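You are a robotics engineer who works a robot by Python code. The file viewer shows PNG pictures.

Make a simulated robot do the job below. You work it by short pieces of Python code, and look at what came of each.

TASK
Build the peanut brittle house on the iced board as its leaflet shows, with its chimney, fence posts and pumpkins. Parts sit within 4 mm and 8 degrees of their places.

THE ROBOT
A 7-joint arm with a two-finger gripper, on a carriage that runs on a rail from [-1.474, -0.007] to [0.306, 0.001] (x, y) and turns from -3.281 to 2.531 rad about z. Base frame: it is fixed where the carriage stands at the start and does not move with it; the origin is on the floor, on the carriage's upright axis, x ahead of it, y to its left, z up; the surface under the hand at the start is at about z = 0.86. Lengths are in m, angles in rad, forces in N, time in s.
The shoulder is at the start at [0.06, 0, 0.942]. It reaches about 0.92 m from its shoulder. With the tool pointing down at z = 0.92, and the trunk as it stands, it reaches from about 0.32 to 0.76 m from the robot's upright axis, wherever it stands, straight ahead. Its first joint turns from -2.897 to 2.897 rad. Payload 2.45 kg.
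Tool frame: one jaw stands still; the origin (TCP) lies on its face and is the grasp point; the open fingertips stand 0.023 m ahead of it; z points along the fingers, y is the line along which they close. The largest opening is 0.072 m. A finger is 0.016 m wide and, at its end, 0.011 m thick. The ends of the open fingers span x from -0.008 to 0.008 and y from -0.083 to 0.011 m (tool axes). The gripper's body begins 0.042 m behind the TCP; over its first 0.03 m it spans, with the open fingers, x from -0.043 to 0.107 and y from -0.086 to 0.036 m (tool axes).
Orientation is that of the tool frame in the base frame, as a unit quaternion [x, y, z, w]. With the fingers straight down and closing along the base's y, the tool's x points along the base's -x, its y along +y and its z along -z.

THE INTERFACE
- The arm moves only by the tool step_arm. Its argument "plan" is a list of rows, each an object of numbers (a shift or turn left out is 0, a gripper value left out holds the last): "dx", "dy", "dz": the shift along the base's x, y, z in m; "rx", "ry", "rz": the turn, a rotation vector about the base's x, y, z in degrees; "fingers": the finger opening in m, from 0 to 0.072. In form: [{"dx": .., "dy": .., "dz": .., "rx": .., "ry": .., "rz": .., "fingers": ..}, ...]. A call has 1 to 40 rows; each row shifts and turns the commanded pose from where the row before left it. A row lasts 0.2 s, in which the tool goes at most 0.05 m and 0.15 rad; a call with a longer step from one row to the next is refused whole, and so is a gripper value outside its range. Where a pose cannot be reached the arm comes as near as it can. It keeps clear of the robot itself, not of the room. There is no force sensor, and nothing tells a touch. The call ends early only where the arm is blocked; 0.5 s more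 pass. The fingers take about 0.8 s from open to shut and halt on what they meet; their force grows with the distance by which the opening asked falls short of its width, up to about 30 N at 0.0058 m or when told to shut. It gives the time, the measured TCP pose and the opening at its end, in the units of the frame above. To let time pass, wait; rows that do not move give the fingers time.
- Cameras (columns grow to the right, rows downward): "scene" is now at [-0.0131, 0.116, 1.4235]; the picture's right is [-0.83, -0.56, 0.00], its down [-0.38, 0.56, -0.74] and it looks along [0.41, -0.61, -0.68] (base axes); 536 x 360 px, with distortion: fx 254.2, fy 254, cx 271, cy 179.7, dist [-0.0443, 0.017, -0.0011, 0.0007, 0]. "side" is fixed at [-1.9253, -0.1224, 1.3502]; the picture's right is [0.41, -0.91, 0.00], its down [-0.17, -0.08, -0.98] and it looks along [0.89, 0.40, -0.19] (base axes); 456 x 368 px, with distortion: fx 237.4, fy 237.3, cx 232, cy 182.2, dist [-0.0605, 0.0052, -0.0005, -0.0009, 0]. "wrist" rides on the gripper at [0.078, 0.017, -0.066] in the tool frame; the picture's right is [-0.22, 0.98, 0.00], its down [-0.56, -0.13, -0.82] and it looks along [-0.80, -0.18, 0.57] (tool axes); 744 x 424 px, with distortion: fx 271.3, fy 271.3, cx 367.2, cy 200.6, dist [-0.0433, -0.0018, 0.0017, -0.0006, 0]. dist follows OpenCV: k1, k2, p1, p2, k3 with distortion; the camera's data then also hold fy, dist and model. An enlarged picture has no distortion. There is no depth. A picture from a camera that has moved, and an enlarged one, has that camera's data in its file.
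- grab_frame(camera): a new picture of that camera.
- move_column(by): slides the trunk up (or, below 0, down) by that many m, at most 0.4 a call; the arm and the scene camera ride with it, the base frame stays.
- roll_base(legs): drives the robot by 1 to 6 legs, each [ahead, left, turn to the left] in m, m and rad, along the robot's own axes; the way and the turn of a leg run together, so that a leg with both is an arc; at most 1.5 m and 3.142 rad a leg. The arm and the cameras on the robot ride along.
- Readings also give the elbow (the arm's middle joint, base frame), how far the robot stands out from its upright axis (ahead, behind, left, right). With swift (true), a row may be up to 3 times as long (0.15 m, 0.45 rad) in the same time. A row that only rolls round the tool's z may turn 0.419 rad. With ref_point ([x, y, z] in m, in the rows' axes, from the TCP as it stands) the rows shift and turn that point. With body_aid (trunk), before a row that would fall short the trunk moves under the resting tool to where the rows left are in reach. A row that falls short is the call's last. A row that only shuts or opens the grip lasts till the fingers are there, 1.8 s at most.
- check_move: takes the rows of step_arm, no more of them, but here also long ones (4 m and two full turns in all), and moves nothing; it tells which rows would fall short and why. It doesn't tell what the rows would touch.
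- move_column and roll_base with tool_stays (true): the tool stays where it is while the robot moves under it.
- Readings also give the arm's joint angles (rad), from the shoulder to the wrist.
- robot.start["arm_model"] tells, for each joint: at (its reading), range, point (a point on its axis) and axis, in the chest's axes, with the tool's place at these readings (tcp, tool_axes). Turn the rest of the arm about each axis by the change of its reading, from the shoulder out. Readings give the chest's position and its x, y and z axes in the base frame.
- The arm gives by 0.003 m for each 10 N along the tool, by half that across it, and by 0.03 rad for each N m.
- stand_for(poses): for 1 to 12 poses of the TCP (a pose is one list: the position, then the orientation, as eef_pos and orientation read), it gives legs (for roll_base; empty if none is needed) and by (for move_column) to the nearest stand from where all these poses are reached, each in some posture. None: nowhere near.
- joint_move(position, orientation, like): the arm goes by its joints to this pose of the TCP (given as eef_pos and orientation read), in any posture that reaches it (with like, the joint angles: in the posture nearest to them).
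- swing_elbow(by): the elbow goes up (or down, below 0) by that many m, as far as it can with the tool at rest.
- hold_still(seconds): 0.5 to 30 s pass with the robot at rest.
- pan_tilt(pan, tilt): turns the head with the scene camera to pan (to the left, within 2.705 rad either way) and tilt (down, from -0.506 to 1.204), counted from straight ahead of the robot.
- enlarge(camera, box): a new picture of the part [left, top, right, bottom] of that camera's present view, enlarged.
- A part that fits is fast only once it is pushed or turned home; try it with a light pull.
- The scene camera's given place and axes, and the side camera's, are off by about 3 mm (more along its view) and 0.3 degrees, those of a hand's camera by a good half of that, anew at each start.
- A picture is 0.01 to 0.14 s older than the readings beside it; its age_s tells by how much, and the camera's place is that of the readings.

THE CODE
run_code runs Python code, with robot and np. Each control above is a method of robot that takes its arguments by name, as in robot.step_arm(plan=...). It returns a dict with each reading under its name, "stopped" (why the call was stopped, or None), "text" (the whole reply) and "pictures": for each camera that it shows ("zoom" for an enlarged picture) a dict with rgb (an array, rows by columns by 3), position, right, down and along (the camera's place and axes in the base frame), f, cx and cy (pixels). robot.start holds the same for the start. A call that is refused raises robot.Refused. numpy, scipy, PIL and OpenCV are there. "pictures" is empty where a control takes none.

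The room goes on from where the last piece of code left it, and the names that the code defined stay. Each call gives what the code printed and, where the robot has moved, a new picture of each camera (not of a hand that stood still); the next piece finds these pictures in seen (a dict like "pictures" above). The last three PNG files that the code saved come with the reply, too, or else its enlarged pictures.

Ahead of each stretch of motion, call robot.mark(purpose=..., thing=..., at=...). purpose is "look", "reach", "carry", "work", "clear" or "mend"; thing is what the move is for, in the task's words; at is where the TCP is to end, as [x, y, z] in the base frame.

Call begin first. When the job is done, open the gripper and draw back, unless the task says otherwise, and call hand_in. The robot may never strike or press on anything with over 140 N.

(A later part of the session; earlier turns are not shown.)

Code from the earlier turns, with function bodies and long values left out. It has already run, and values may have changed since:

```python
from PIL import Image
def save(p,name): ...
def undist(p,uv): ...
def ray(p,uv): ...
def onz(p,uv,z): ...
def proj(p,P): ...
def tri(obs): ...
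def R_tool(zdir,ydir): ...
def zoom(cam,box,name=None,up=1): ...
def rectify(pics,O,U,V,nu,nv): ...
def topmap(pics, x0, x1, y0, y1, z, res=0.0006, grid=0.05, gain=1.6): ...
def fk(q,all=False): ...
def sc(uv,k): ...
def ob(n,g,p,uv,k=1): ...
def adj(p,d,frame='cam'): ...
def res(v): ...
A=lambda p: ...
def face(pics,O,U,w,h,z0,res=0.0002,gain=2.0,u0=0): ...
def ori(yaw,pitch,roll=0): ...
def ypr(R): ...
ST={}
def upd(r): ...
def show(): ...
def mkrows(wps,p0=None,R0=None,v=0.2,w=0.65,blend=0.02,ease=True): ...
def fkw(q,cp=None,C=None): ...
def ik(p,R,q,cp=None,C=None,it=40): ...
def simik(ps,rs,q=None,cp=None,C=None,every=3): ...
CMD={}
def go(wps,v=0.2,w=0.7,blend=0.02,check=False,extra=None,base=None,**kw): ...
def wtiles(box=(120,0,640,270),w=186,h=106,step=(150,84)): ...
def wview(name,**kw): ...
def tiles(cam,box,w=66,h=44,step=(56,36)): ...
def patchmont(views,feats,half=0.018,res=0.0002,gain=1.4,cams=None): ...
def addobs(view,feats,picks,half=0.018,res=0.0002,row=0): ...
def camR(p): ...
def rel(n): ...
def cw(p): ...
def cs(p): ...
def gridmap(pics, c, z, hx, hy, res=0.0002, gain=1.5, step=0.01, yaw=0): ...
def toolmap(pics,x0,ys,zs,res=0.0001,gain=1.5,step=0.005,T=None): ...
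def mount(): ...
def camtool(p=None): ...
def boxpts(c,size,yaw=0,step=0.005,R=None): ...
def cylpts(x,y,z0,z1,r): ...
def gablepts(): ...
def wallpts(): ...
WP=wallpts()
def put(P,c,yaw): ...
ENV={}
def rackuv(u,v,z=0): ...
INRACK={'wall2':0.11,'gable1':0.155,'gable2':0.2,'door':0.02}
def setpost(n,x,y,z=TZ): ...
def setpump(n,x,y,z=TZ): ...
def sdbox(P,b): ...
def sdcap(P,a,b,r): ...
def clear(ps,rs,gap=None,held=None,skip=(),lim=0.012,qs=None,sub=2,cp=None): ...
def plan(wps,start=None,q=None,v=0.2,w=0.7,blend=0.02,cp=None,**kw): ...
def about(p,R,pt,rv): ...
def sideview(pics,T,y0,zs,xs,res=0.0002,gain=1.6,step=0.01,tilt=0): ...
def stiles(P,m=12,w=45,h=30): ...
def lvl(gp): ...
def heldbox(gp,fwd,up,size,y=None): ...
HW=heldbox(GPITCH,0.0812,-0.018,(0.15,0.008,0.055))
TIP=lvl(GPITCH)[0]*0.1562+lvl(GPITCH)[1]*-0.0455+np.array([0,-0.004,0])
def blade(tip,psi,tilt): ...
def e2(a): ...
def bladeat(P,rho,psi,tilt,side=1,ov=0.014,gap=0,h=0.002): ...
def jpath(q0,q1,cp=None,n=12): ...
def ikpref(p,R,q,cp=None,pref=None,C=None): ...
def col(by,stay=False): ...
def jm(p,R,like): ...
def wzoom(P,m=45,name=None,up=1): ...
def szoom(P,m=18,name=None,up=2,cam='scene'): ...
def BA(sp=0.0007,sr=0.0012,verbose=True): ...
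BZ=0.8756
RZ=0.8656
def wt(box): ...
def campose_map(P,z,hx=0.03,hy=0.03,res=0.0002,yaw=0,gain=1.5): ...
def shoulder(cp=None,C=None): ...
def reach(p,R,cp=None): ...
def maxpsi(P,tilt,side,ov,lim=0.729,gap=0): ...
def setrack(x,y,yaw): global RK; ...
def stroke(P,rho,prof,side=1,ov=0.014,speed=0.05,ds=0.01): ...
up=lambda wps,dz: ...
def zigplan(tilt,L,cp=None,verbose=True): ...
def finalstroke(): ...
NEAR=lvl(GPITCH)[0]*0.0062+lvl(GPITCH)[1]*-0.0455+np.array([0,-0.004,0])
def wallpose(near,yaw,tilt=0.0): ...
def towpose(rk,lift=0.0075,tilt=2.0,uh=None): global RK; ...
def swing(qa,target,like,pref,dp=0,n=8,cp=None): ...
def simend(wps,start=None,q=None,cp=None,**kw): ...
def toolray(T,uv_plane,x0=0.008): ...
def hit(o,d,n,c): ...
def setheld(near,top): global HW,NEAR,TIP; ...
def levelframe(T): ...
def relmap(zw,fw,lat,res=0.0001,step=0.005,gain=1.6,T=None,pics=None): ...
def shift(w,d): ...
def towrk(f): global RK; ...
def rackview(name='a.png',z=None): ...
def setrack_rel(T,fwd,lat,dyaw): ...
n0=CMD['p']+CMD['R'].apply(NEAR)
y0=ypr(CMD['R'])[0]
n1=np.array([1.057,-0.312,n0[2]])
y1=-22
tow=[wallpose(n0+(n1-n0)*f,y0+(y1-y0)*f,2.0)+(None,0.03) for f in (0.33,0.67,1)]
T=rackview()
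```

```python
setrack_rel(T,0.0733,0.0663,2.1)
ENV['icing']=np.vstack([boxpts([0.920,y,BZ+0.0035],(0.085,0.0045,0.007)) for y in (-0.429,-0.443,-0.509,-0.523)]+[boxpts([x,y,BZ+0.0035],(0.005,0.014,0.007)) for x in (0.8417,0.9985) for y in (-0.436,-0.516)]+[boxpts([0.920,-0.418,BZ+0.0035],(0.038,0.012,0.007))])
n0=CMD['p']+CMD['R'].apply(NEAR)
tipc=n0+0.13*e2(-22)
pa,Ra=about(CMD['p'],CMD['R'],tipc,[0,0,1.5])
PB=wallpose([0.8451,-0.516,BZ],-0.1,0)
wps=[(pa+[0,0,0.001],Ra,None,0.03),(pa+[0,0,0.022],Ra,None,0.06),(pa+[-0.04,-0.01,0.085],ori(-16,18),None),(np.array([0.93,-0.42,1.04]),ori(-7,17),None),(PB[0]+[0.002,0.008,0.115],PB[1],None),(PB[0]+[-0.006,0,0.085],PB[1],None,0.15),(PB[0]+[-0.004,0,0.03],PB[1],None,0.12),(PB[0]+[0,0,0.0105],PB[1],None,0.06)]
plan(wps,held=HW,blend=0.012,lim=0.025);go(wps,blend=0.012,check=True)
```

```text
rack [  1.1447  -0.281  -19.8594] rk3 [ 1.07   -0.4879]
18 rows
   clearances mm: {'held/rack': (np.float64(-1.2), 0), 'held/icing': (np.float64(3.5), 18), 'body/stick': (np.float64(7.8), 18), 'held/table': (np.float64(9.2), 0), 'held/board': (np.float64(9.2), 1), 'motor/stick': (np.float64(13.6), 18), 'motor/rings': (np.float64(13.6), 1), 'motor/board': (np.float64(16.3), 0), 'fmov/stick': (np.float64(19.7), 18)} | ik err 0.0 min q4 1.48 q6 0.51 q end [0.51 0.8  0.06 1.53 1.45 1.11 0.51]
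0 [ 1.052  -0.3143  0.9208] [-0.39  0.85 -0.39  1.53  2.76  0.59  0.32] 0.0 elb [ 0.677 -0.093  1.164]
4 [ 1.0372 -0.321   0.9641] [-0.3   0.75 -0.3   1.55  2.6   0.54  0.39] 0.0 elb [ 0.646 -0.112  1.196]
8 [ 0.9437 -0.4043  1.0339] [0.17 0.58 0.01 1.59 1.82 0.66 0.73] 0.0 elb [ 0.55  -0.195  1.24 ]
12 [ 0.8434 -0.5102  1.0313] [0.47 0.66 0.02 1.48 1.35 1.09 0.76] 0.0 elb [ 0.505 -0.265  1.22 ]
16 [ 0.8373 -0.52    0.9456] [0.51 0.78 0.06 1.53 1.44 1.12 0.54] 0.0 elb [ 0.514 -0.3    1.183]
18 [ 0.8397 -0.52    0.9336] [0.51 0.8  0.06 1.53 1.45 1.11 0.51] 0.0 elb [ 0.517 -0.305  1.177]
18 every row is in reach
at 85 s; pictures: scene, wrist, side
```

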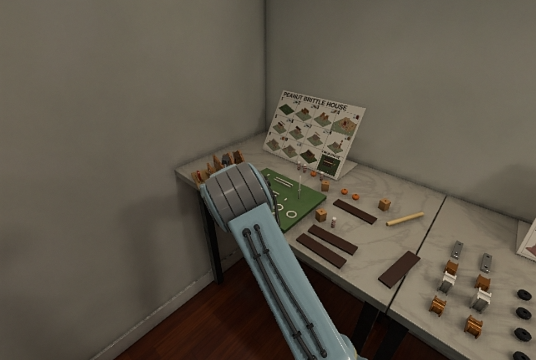

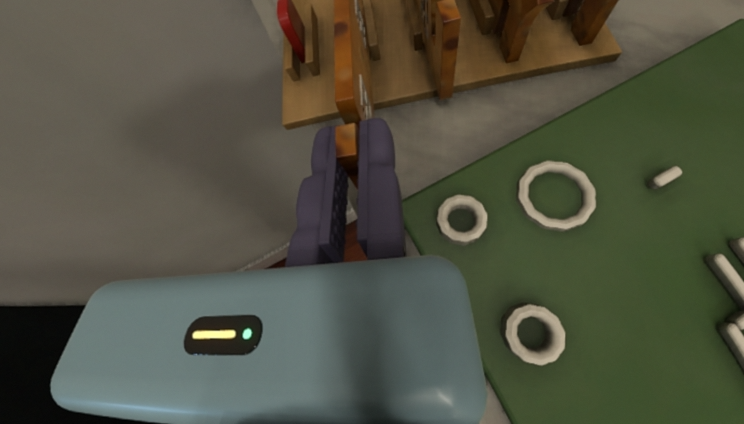

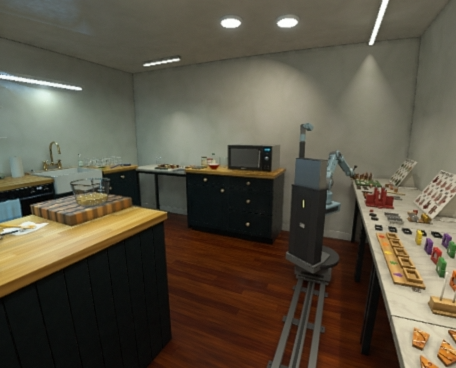

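```python
robot.mark(purpose='carry',thing='first long wall, to the back groove',at=[float(x) for x in PB[0]])
r=go(wps,blend=0.012)
T=camtool();print('T',T[0],ypr(T[1]),'near',T[0]+T[1].apply(NEAR),'tip',T[0]+T[1].apply(TIP))
Image.fromarray(relmap(BZ+0.007,(-0.02,0.18),(-0.03,0.10),res=0.00014,step=0.01,T=T)).save('a.png')
sp=stiles([T[0],T[0]+[0.17,0.02,0.01],T[0]+[0.17,0.02,-0.05],T[0]+[0,0,-0.05]])
Image.fromarray(sideview(sp,T,-0.008,(-0.04,0.18),(-0.08,0.03),tilt=15)).save('b.png')
Image.fromarray(relmap(BZ+0.007,(-0.015,0.03),(-0.02,0.02),res=0.00006,step=0.005,T=T,gain=2.2)).save('c.png')
```

```text
t 89.2 p [ 0.8389 -0.5197  0.9338] ypr [-0.24 14.79  0.05] gap 0.0079 q [0.496 0.801 0.042 1.534 1.461 1.126 0.51 ] chest z 0.922 stopped None
   rows 18 err mm [-0.8  0.3  0.2] deg [ 0.05 -0.21 -0.15]
T [ 0.8393 -0.5196  0.9339] [-0.2839 14.9587  0.0215] near [ 0.8448 -0.5156  0.8864] tip [ 0.9947 -0.5163  0.8865]
at 89 s; pictures: scene, wrist, side, a.png, b.png, c.png
```

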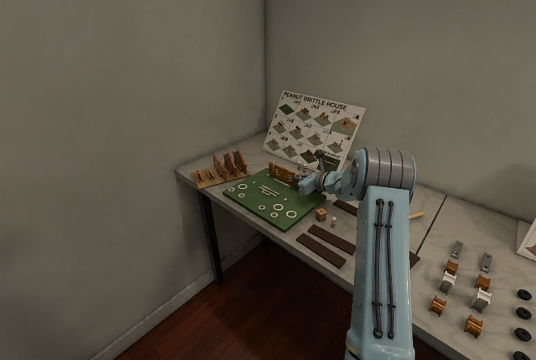

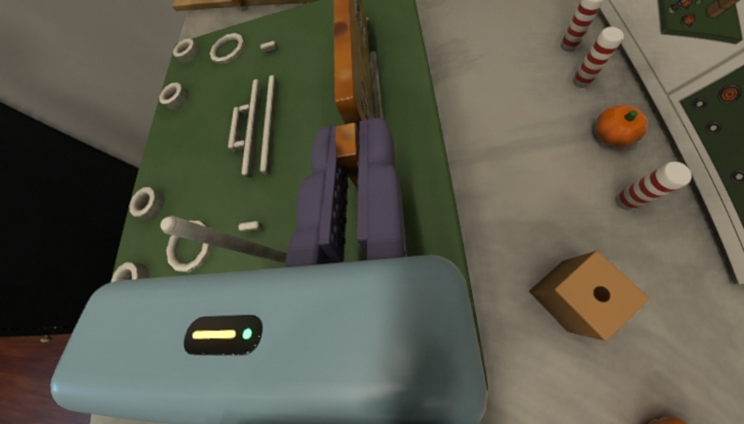

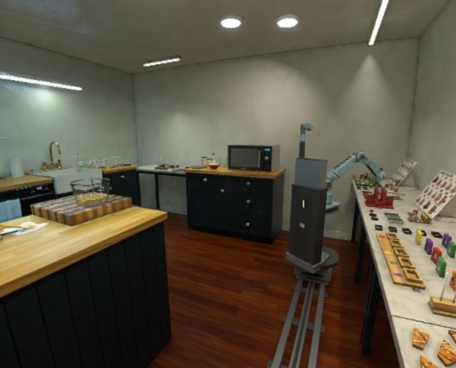

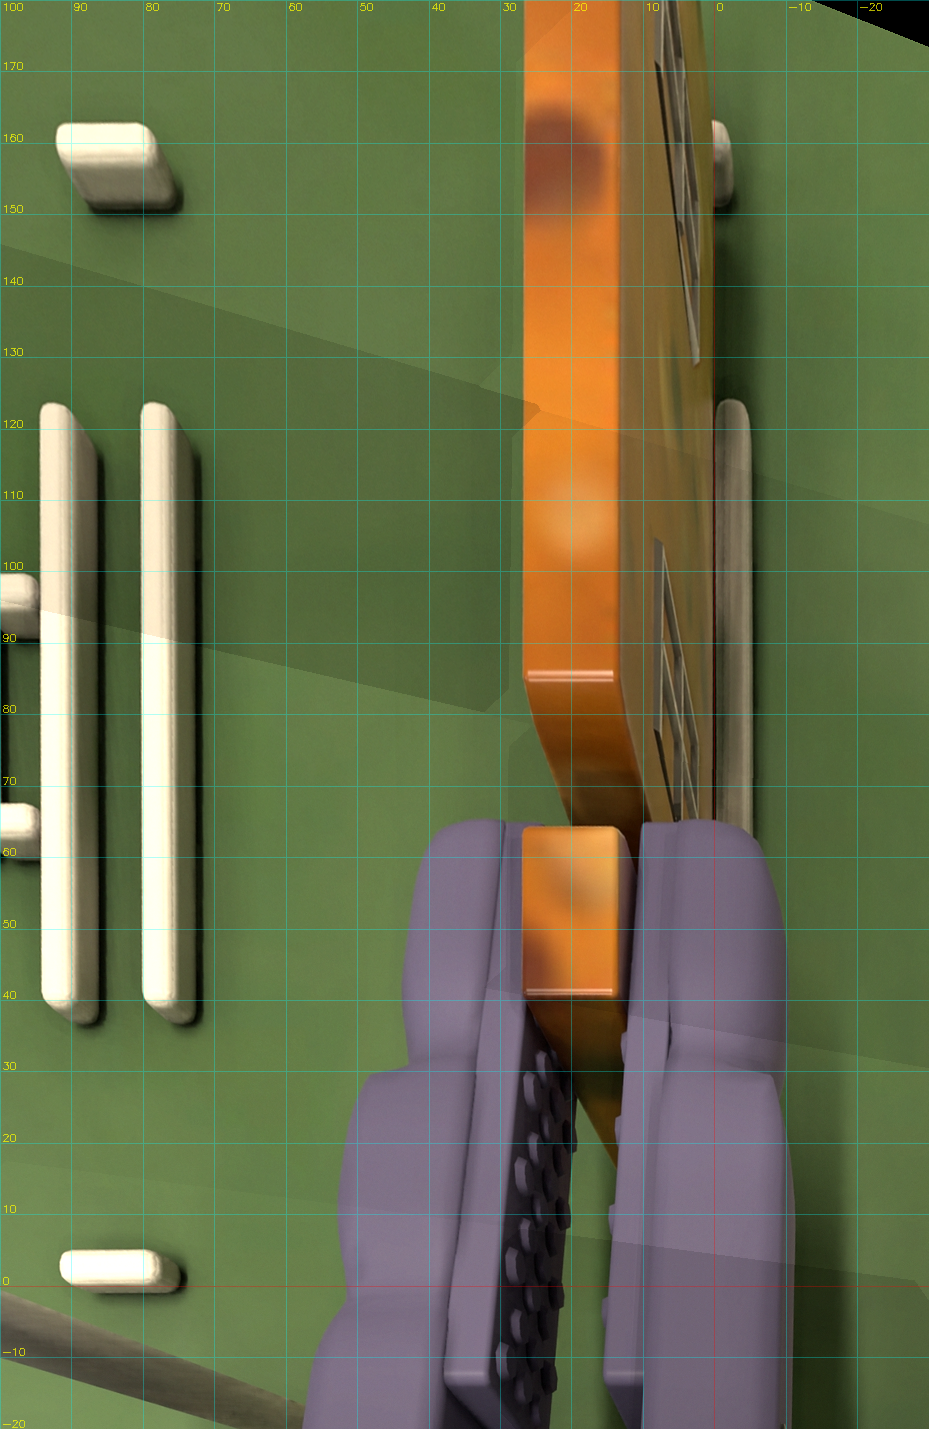

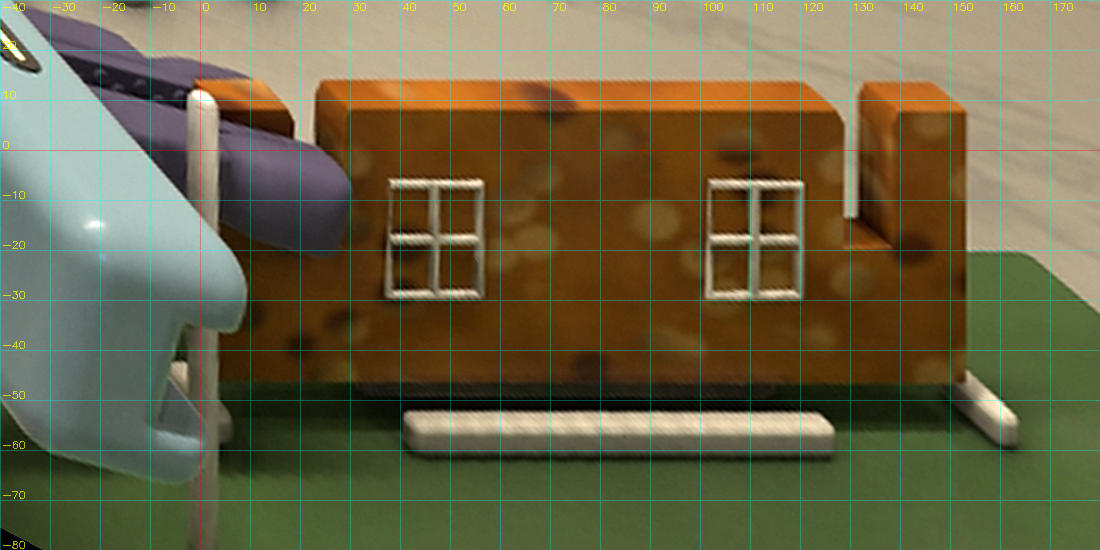

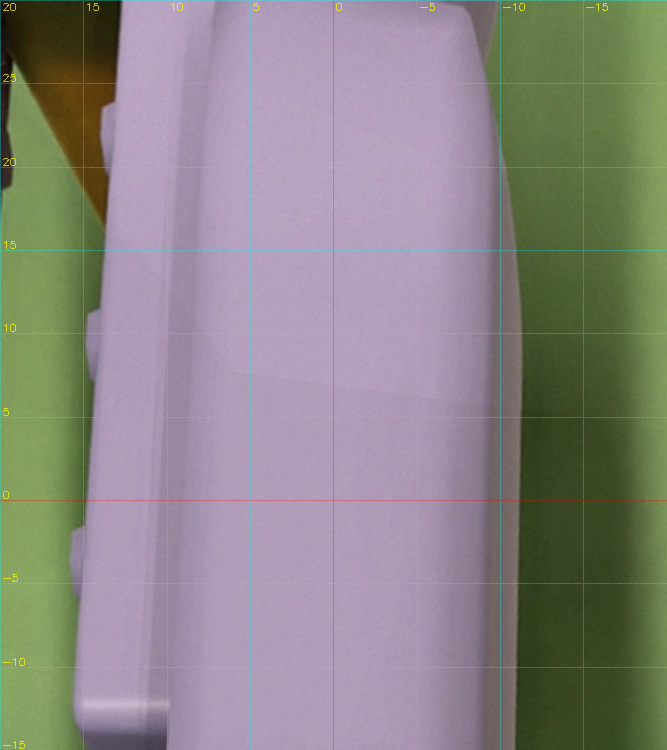

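```python
p=CMD['p']+[0.0008,0.0002,0]
r=go([(p+[0,0,-0.002],CMD['R'],None,0.03),(p+[0,0,-0.0103],CMD['R'],None,0.025)],blend=0.006)
T=camtool();print('T',T[0],ypr(T[1]),'near',T[0]+T[1].apply(NEAR),'tip',T[0]+T[1].apply(TIP))
Image.fromarray(relmap(BZ+0.007,(-0.02,0.18),(-0.03,0.10),res=0.0002,step=0.01,T=T)).save('a.png')
sp=stiles([T[0],T[0]+[0.17,0.02,0.01],T[0]+[0.17,0.02,-0.05],T[0]+[0,0,-0.05]])
Image.fromarray(sideview(sp,T,-0.008,(-0.04,0.18),(-0.08,0.03),tilt=15)).save('b.png')
```

```text
t 90.0 p [ 0.841  -0.5192  0.9252] ypr [-0.48 14.79  0.1 ] gap 0.0079 q [0.497 0.817 0.047 1.536 1.475 1.127 0.483] chest z 0.922 stopped None
   rows 3 err mm [0.5 0.6 1.9] deg [ 0.1  -0.21 -0.4 ]
T [ 0.8405 -0.5182  0.9231] [-0.3783 14.8669  0.0699] near [ 0.846  -0.5142  0.8756] tip [ 0.996  -0.5152  0.876 ]
at 90 s; pictures: scene, wrist, side, a.png, b.png
```

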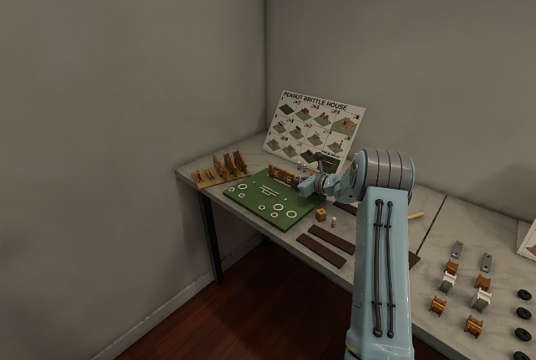

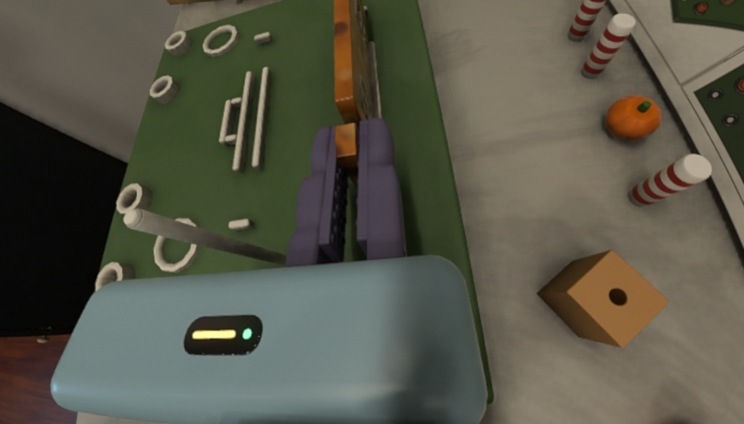

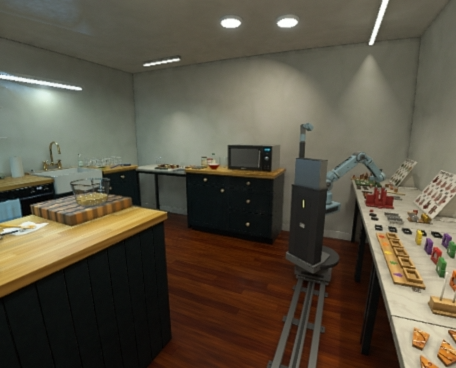

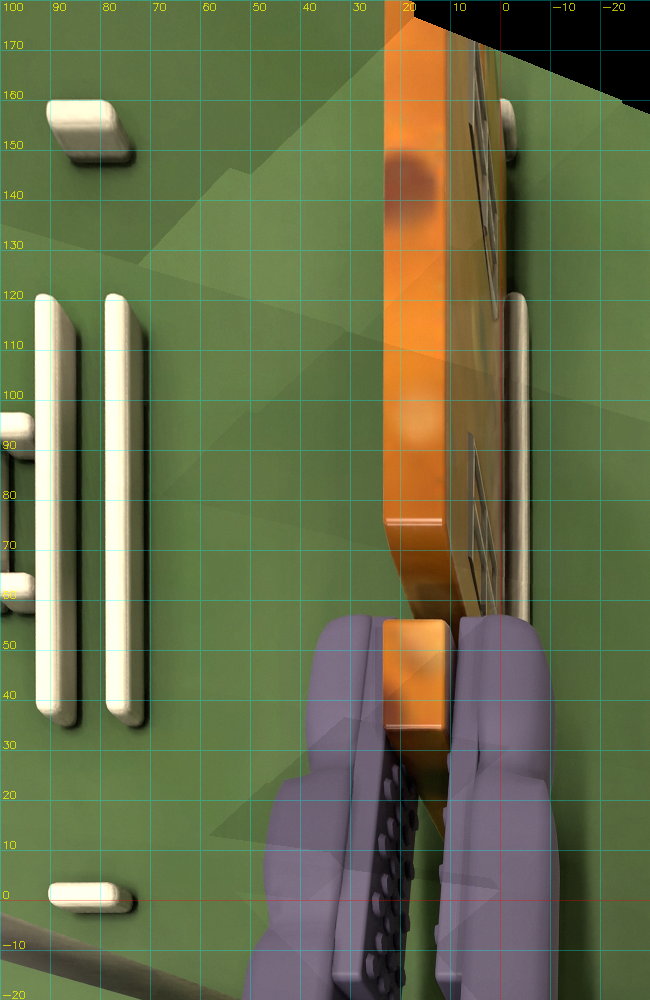

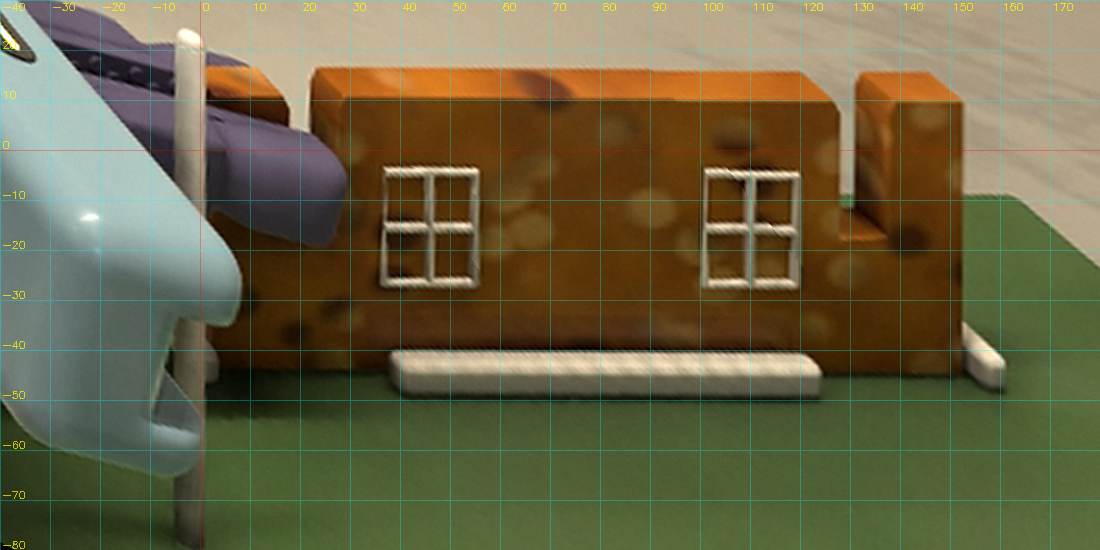

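```python
ENV['wallB']=put(WP,[0.920,-0.516,BZ],0)
E2=np.array([1.0982,-0.3831,0]);yw=-19.9;GPITCH=20.0
R2=ori(yw,GPITCH);G2=E2-0.0066*e2(yw)+0.0050*e2(yw-90)+[0,0,RZ+0.0505]
pre2=G2-0.024*e2(yw)+[0,0,0.004]
p0=CMD['p']
wps=[(p0+[-0.001,-0.0025,0.002],CMD['R'],None,0.04),(p0+[-0.012,-0.003,0.03],CMD['R'],None,0.12),(p0+[-0.012,0.0,0.095],CMD['R'],None),(np.array([0.90,-0.46,1.05]),ori(-6,18),0.028),(np.array([1.0,-0.385,1.02]),ori(-16,20),None),(pre2+[-0.012,0.006,0.035],R2,None),(pre2,R2,None,0.08)]
plan(wps,gap=0.018,blend=0.012,lim=0.02)
robot.mark(purpose='clear',thing='first long wall',at=[float(x) for x in wps[2][0]])
r=upd(robot.step_arm(plan=[{'fingers':0.017}]))
robot.mark(purpose='reach',thing='second long wall in the rack',at=[float(x) for x in G2])
r=go(wps,blend=0.012)
T=camtool();print('T',T[0],ypr(T[1]))
Image.fromarray(relmap(RZ+0.055,(0.0,0.11),(-0.06,0.04),res=0.00012,step=0.005,T=T)).save('a.png')
szoom([[0.92,-0.51,0.9]],24,'b.png')
```

```text
16 rows
   clearances mm: {'ffix/wallB': (np.float64(-0.2), 0), 'ffix/wall2': (np.float64(6.1), 16), 'body/stick': (np.float64(7.0), 0), 'fmov/wallB': (np.float64(7.6), 2), 'motor/rings': (np.float64(8.9), 16), 'fmov/wall2': (np.float64(8.9), 16), 'fmov/stick': (np.float64(9.4), 0), 'motor/stick': (np.float64(12.8), 0), 'motor/board': (np.float64(17.4), 0)} | ik err 0.0 min q4 1.32 q6 0.41 q end [-0.19  0.91 -0.25  1.32  2.44  0.44  0.59]
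t 94.0 p [ 1.067  -0.3773  0.9205] ypr [-19.79  20.06   0.31] gap 0.028 q [-0.194  0.911 -0.26   1.314  2.416  0.443  0.614] chest z 0.922 stopped None
   rows 16 err mm [-0.7  0.1  0.4] deg [ 0.29 -0.04  0.  ]
T [ 1.067  -0.3776  0.9204] [-19.748   20.1459   0.2107]
at 94 s; pictures: scene, wrist, side, a.png, b.png
```

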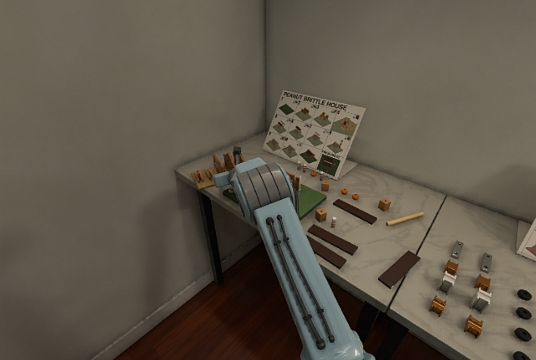

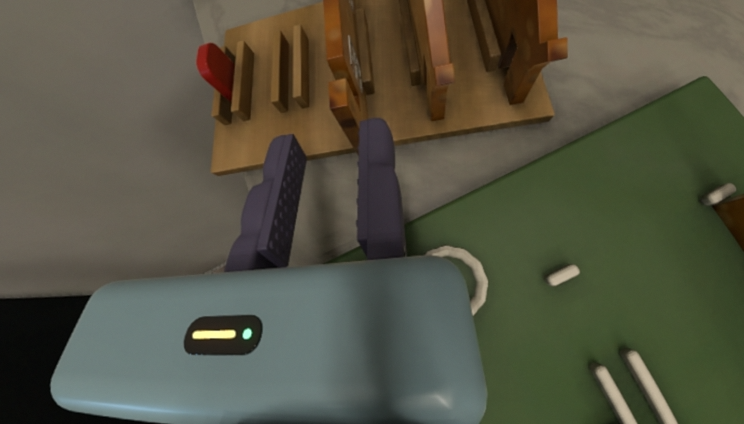

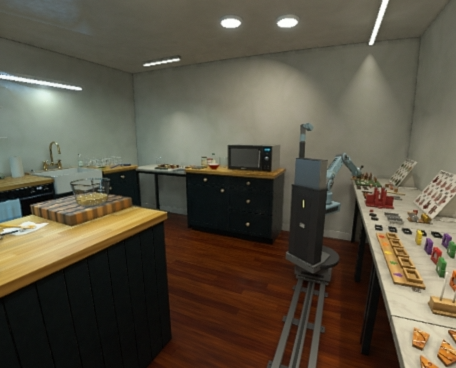

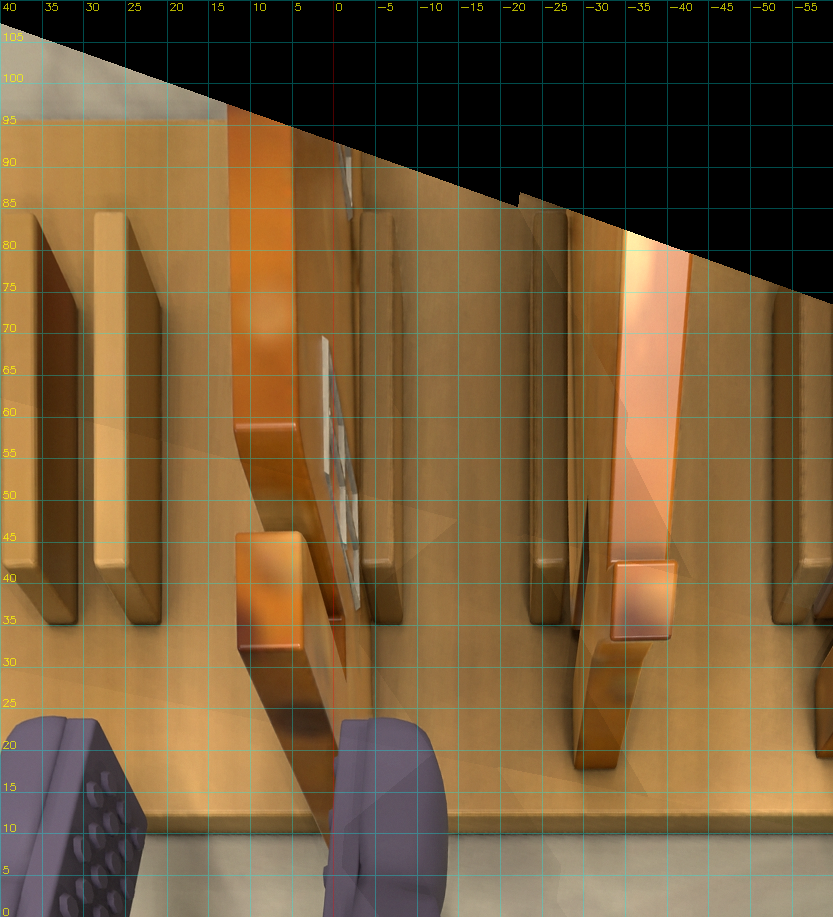

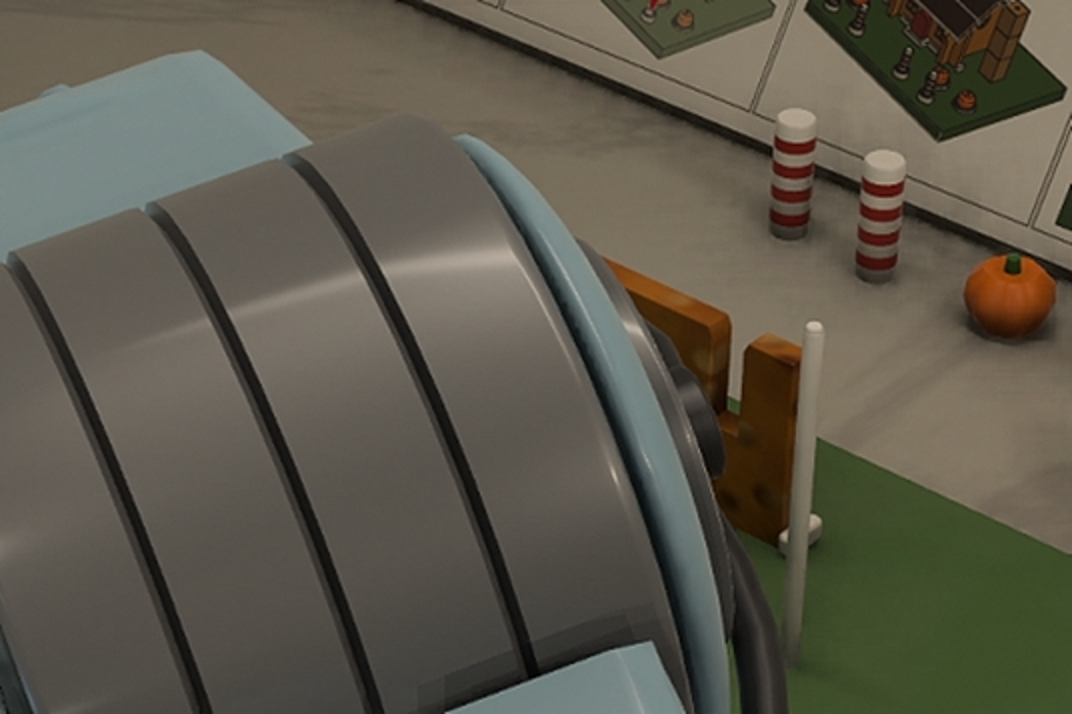

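```python
def relmove(fwd=0,lat=0,dz=0,dyaw=0,pivot=None):
    y=ypr(CMD['R'])[0];p=CMD['p']+e2(y)*fwd+e2(y+90)*lat+[0,0,dz]
    return about(p,CMD['R'],p if pivot is None else p+CMD['R'].apply(pivot),[0,0,dyaw])
g=relmove(0.0256,0.0029,-0.004,1.0,[0,0,0.01])
r=go([relmove(0.004,0.002,-0.002,0.5)+(None,0.05),g+(None,0.05)],blend=0.008,extra=[{'fingers':0.0}])
T=camtool();print('T',T[0],ypr(T[1]))
a=relmap(RZ+0.055,(-0.01,0.07),(-0.02,0.025),res=0.0001,step=0.005,T=T)
Tg=T
del INRACK['wall2'];del ENV['wall2']
setheld(0.0066,0.0045)
PF=wallpose([0.8452,-0.4359,BZ],-0.1,0)
robot.mark(purpose='carry',thing='second long wall, to the front groove',at=[float(x) for x in PF[0]])
p0=CMD['p']
wps=[(p0+[0,0,0.02],CMD['R'],None,0.06),(p0+[-0.05,0.012,0.07],CMD['R'],None),(np.array([0.93,-0.40,1.025]),ori(-8,20),None),(PF[0]+[0.004,0.006,0.10],PF[1],None),(PF[0]+[-0.006,0,0.075],PF[1],None,0.15),(PF[0]+[-0.004,0,0.03],PF[1],None,0.12),(PF[0]+[0,0,0.0105],PF[1],None,0.06)]
plan(wps,held=HW,blend=0.012,lim=0.02)
Image.fromarray(a).save('a.png')
```

```text
t 95.7 p [ 1.0915 -0.3844  0.9169] ypr [-18.86  20.04   0.39] gap 0.008 q [-0.148  0.972 -0.182  1.175  2.339  0.36   0.691] chest z 0.922 stopped None
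   rows 5 err mm [-1.2 -0.9  0.8] deg [ 0.36 -0.08 -0.09]
T [ 1.0918 -0.3838  0.9174] [-18.8085  20.1936   0.3866]
16 rows
   clearances mm: {'held/rack': (np.float64(-0.9), 0), 'held/icing': (np.float64(3.6), 16), 'body/stick': (np.float64(6.0), 16), 'held/table': (np.float64(6.9), 0), 'motor/rings': (np.float64(7.8), 0), 'held/board': (np.float64(10.5), 16), 'motor/stick': (np.float64(13.6), 16), 'motor/board': (np.float64(14.5), 0), 'cam/stick': (np.float64(14.6), 16)} | ik err 0.0 min q4 1.17 q6 0.34 q end [0.41 0.65 0.04 1.79 1.57 1.02 0.44]
at 96 s; pictures: scene, wrist, side, a.png
```

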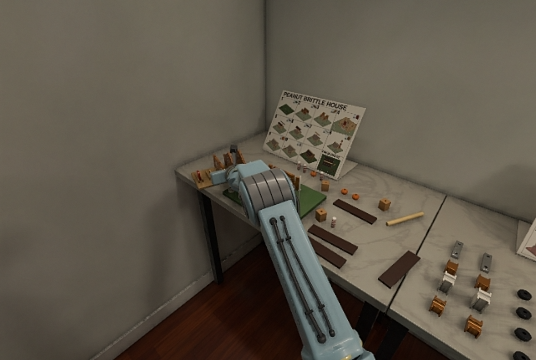

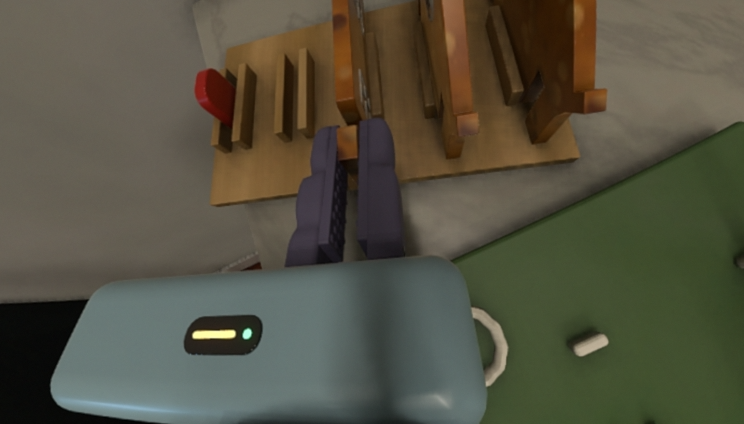

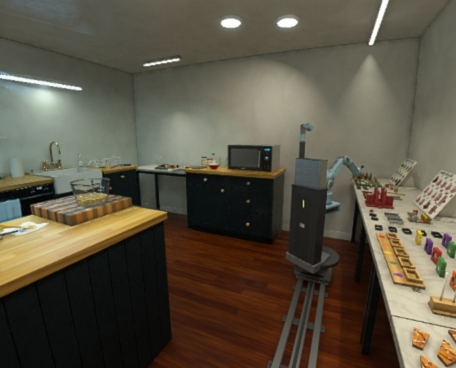

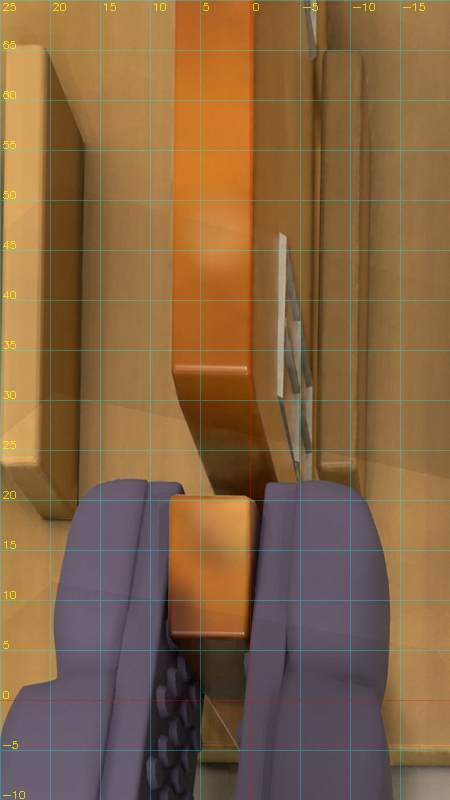

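```python
GPITCH=20.1;setheld(0.0060,0.0042)
PF=wallpose([0.8452,-0.4359,BZ],-0.1,0)
wps=wps[:3]+[(PF[0]+[0.004,0.008,0.10],PF[1],None),(PF[0]+[-0.007,0.003,0.075],PF[1],None,0.15),(PF[0]+[-0.005,0,0.03],PF[1],None,0.12),(PF[0]+[0,0,0.0105],PF[1],None,0.06)]
r=go(wps,blend=0.012)
T=camtool();print('T',T[0],ypr(T[1]),'near',T[0]+T[1].apply(NEAR),'tip',T[0]+T[1].apply(TIP))
Image.fromarray(relmap(BZ+0.007,(-0.02,0.18),(-0.10,0.04),res=0.00014,step=0.01,T=T)).save('a.png')
sp=stiles([T[0],T[0]+[0.17,0.02,0.01],T[0]+[0.17,0.02,-0.05],T[0]+[0,0,-0.05]])
Image.fromarray(sideview(sp,T,-0.008,(-0.04,0.18),(-0.08,0.03),tilt=GPITCH)).save('b.png')
```

```text
t 99.2 p [ 0.8399 -0.44    0.9377] ypr [-0.1  20.11 -0.1 ] gap 0.008 q [0.407 0.653 0.037 1.78  1.567 1.012 0.452] chest z 0.9205 stopped None
   rows 16 err mm [ 0.7 -0.1  0.8] deg [-0.09  0.01  0.03]
T [ 0.8394 -0.4408  0.9369] [-0.0068 20.1751 -0.1308] near [ 0.8453 -0.4369  0.8861] tip [ 0.9953 -0.4368  0.8859]
at 99 s; pictures: scene, wrist, side, a.png, b.png
```

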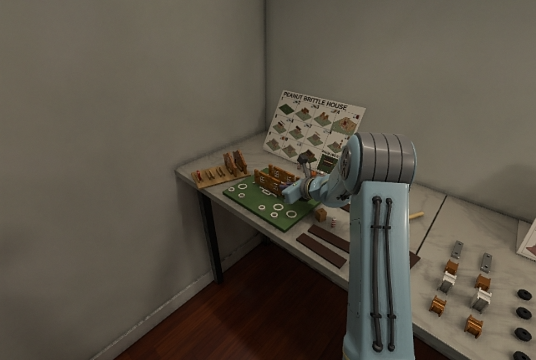

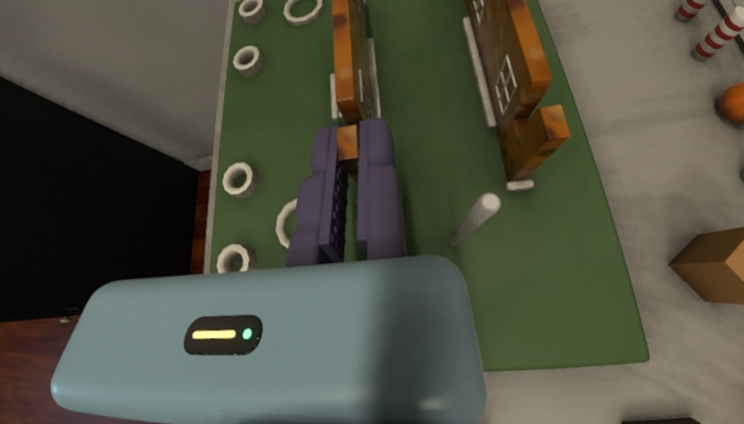

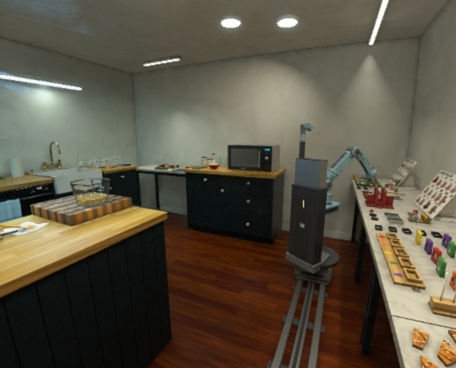

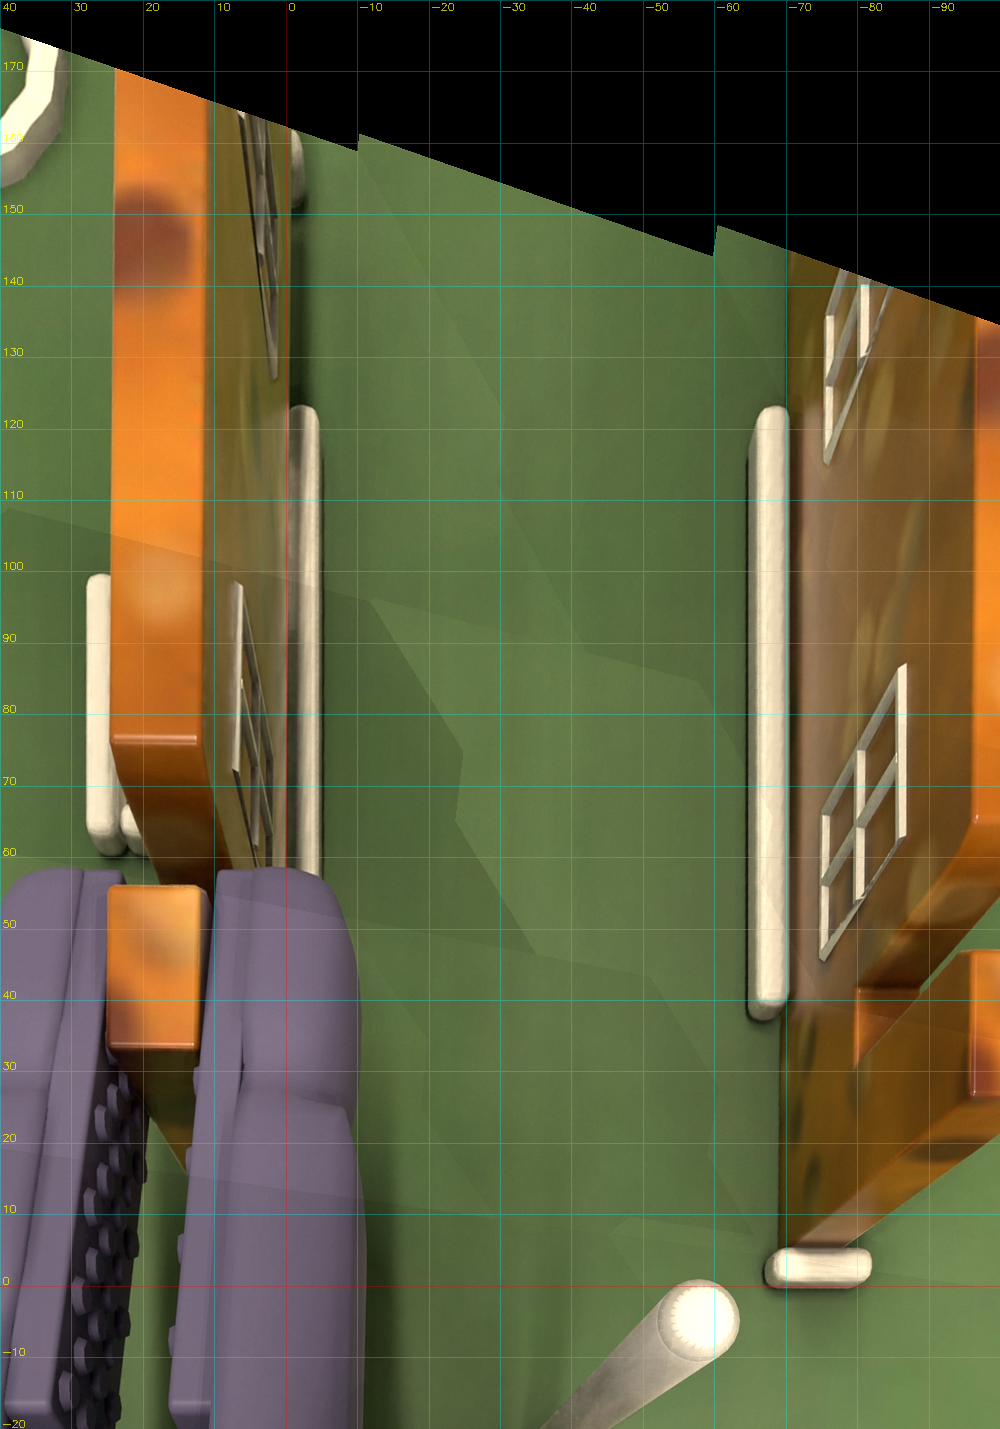

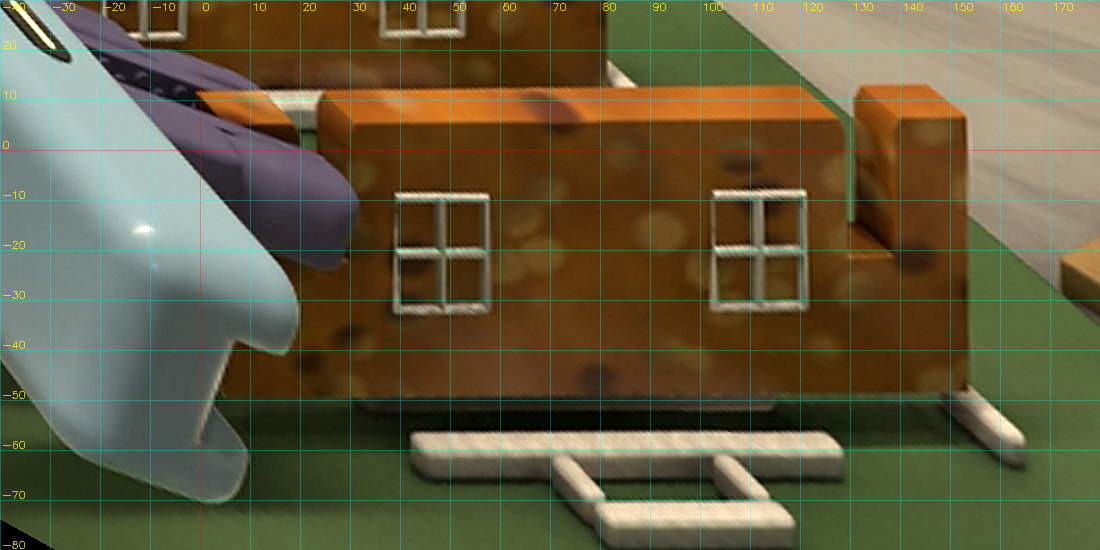

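```python
p,R=relmove(0.0,0.0008,0,0.2,HW[1])
p,R=about(p,R,p+R.apply(HW[1]),[0,0.4,0])
r=go([(p+[0,0,-0.001],R,None,0.03),(p+[0,0,-0.0110],R,None,0.025)],blend=0.006)
T=camtool();print('T',T[0],ypr(T[1]),'near',T[0]+T[1].apply(NEAR),'tip',T[0]+T[1].apply(TIP))
Image.fromarray(relmap(BZ+0.007,(-0.02,0.16),(-0.10,0.04),res=0.0002,step=0.01,T=T)).save('a.png')
sp=stiles([T[0],T[0]+[0.17,0.02,0.01],T[0]+[0.17,0.02,-0.05],T[0]+[0,0,-0.05]])
Image.fromarray(sideview(sp,T,-0.008,(-0.04,0.18),(-0.08,0.03),tilt=GPITCH+0.4)).save('b.png')
```

```text
t 100.3 p [ 0.8394 -0.439   0.9275] ypr [-0.14 20.2   0.14] gap 0.008 q [0.405 0.668 0.038 1.787 1.585 1.016 0.426] chest z 0.9205 stopped None
   rows 4 err mm [0.  0.4 1. ] deg [ 0.13 -0.3  -0.29]
T [ 0.8389 -0.4388  0.9258] [ 0.0047 20.3     0.1464] near [ 0.8447 -0.4347  0.875 ] tip [ 0.9947 -0.4348  0.8744]
at 100 s; pictures: scene, wrist, side, a.png, b.png
```

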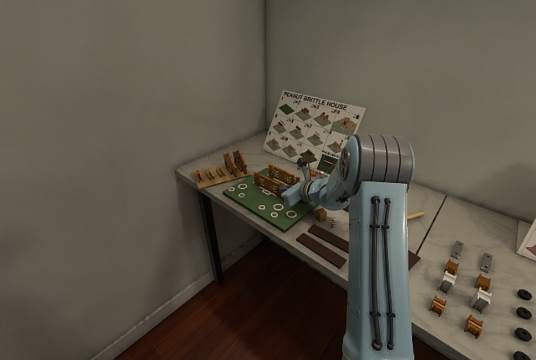

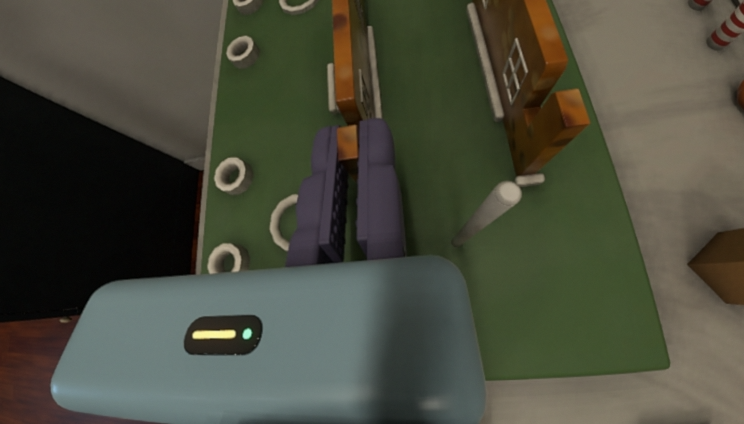

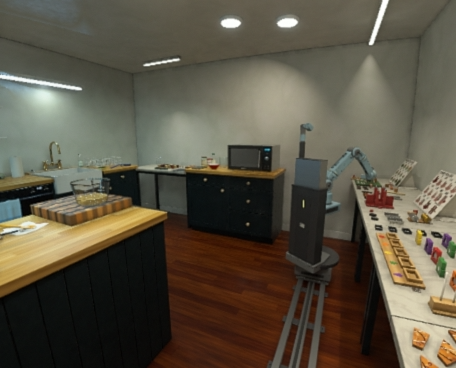

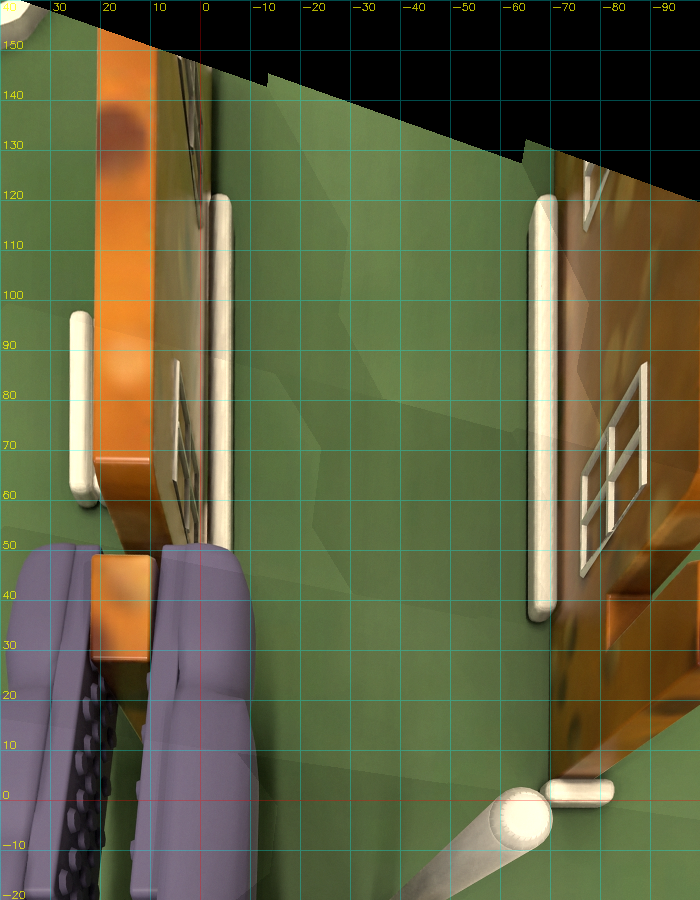

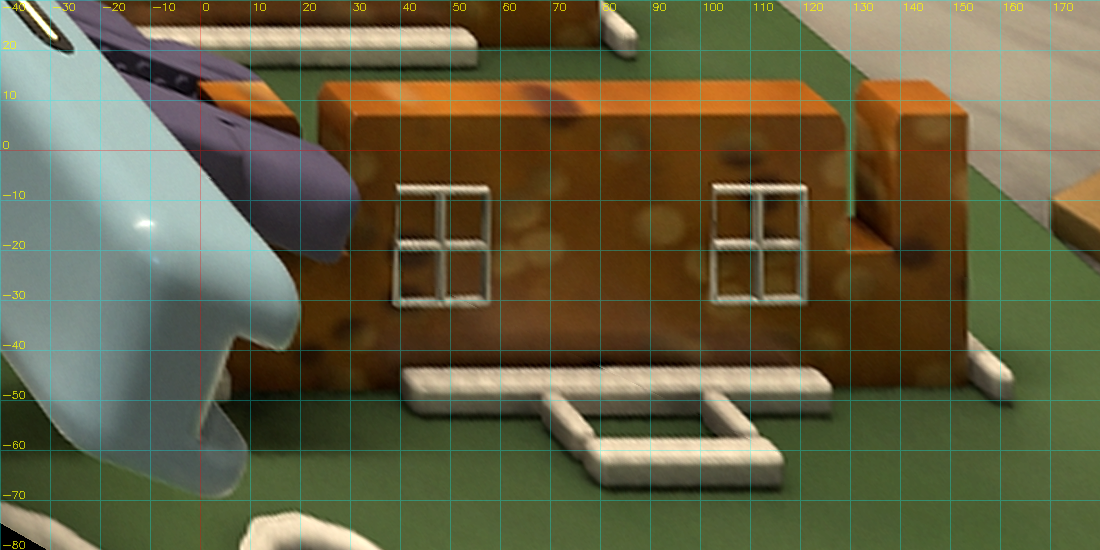

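```python
ENV['wallF']=put(WP,[0.920,-0.4357,BZ],0)
GPITCH=30.0
def gablegrip(leg,yaw,gap=0.0008):
    """leg: bottom outer corner of the near leg, mid thickness"""
    R=ori(yaw,GPITCH);tips=np.array(leg)+0.046*e2(yaw)+[0,0,0.0575]+(0.004+gap)*e2(yaw-90)
    return tips-R.apply([0,0,0.023]),R
G=gablegrip(rackuv(0.0065,0.1555,RZ),RK[2]);print(G[0],reach(*G))
preG=(G[0]-G[1].apply([0,0,0.04])+[0,0,0.004],G[1])
p0=CMD['p']
wps=[(p0+[-0.001,-0.0025,0.002],CMD['R'],None,0.04),(p0+[-0.01,-0.002,0.035],CMD['R'],None,0.12),(p0+[-0.005,0.012,0.085],CMD['R'],None),(np.array([0.95,-0.405,1.02]),ori(-10,28),0.028),(preG[0]+[-0.03,0.011,0.025],G[1],None),preG+(None,0.1)]
s,q=plan(wps,gap=0.018,blend=0.012,lim=0.02)
s,q=plan([G+(None,0.06)],start=s,q=q,gap=0.028,blend=0.012,lim=0.02)
robot.mark(purpose='clear',thing='second long wall',at=[float(x) for x in wps[2][0]])
r=upd(robot.step_arm(plan=[{'fingers':0.017}]))
robot.mark(purpose='reach',thing='first gable in the rack',at=[float(x) for x in G[0]])
r=go(wps,blend=0.012)
T=camtool();print('T',T[0],ypr(T[1]))
v=wview('G3',box=(200,0,744,424));pics=[cw(p) for p in v['tiles']]
Image.fromarray(np.hstack([relmap(RZ,(-0.0,0.12),(-0.06,0.03),res=0.00013,step=0.005,T=T,pics=pics),relmap(RZ+0.045,(-0.0,0.12),(-0.06,0.03),res=0.00013,step=0.005,T=T,pics=pics)])).save('a.png')
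szoom([[0.92,-0.48,0.9]],26,'b.png')
```

```text
[ 1.1209 -0.4428  0.9346] 0.7227934161697926
13 rows
   clearances mm: {'ffix/wallF': (np.float64(-0.4), 0), 'body/stick': (np.float64(4.8), 0), 'fmov/wallF': (np.float64(8.3), 2), 'cam/stick': (np.float64(8.9), 0), 'motor/stick': (np.float64(12.5), 0), 'ffix/stick': (np.float64(18.8), 2), 'ffix/gable1': (np.float64(19.2), 13)} | ik err 0.0 min q4 0.89 q6 0.4 q end [-0.15  1.02 -0.4   0.89  1.09  0.47  2.02]
6 rows
   clearances mm: {'ffix/gable1': (np.float64(1.3), 5), 'fmov/gable1': (np.float64(18.7), 4)} | ik err 0.0 min q4 0.56 q6 0.47 q end [-0.14  1.21 -0.54  0.56  0.99  0.58  2.26]
t 103.9 p [ 1.0888 -0.431   0.9599] ypr [-19.7   30.12   0.1 ] gap 0.0281 q [-0.154  1.019 -0.403  0.883  1.096  0.48   2.018] chest z 0.9205 stopped None
   rows 13 err mm [0.4 0.  1.3] deg [0.12 0.09 0.11]
T [ 1.0884 -0.4299  0.9589] [-19.6445  30.0935   0.1224]
at 104 s; pictures: scene, wrist, side, a.png, b.png
```

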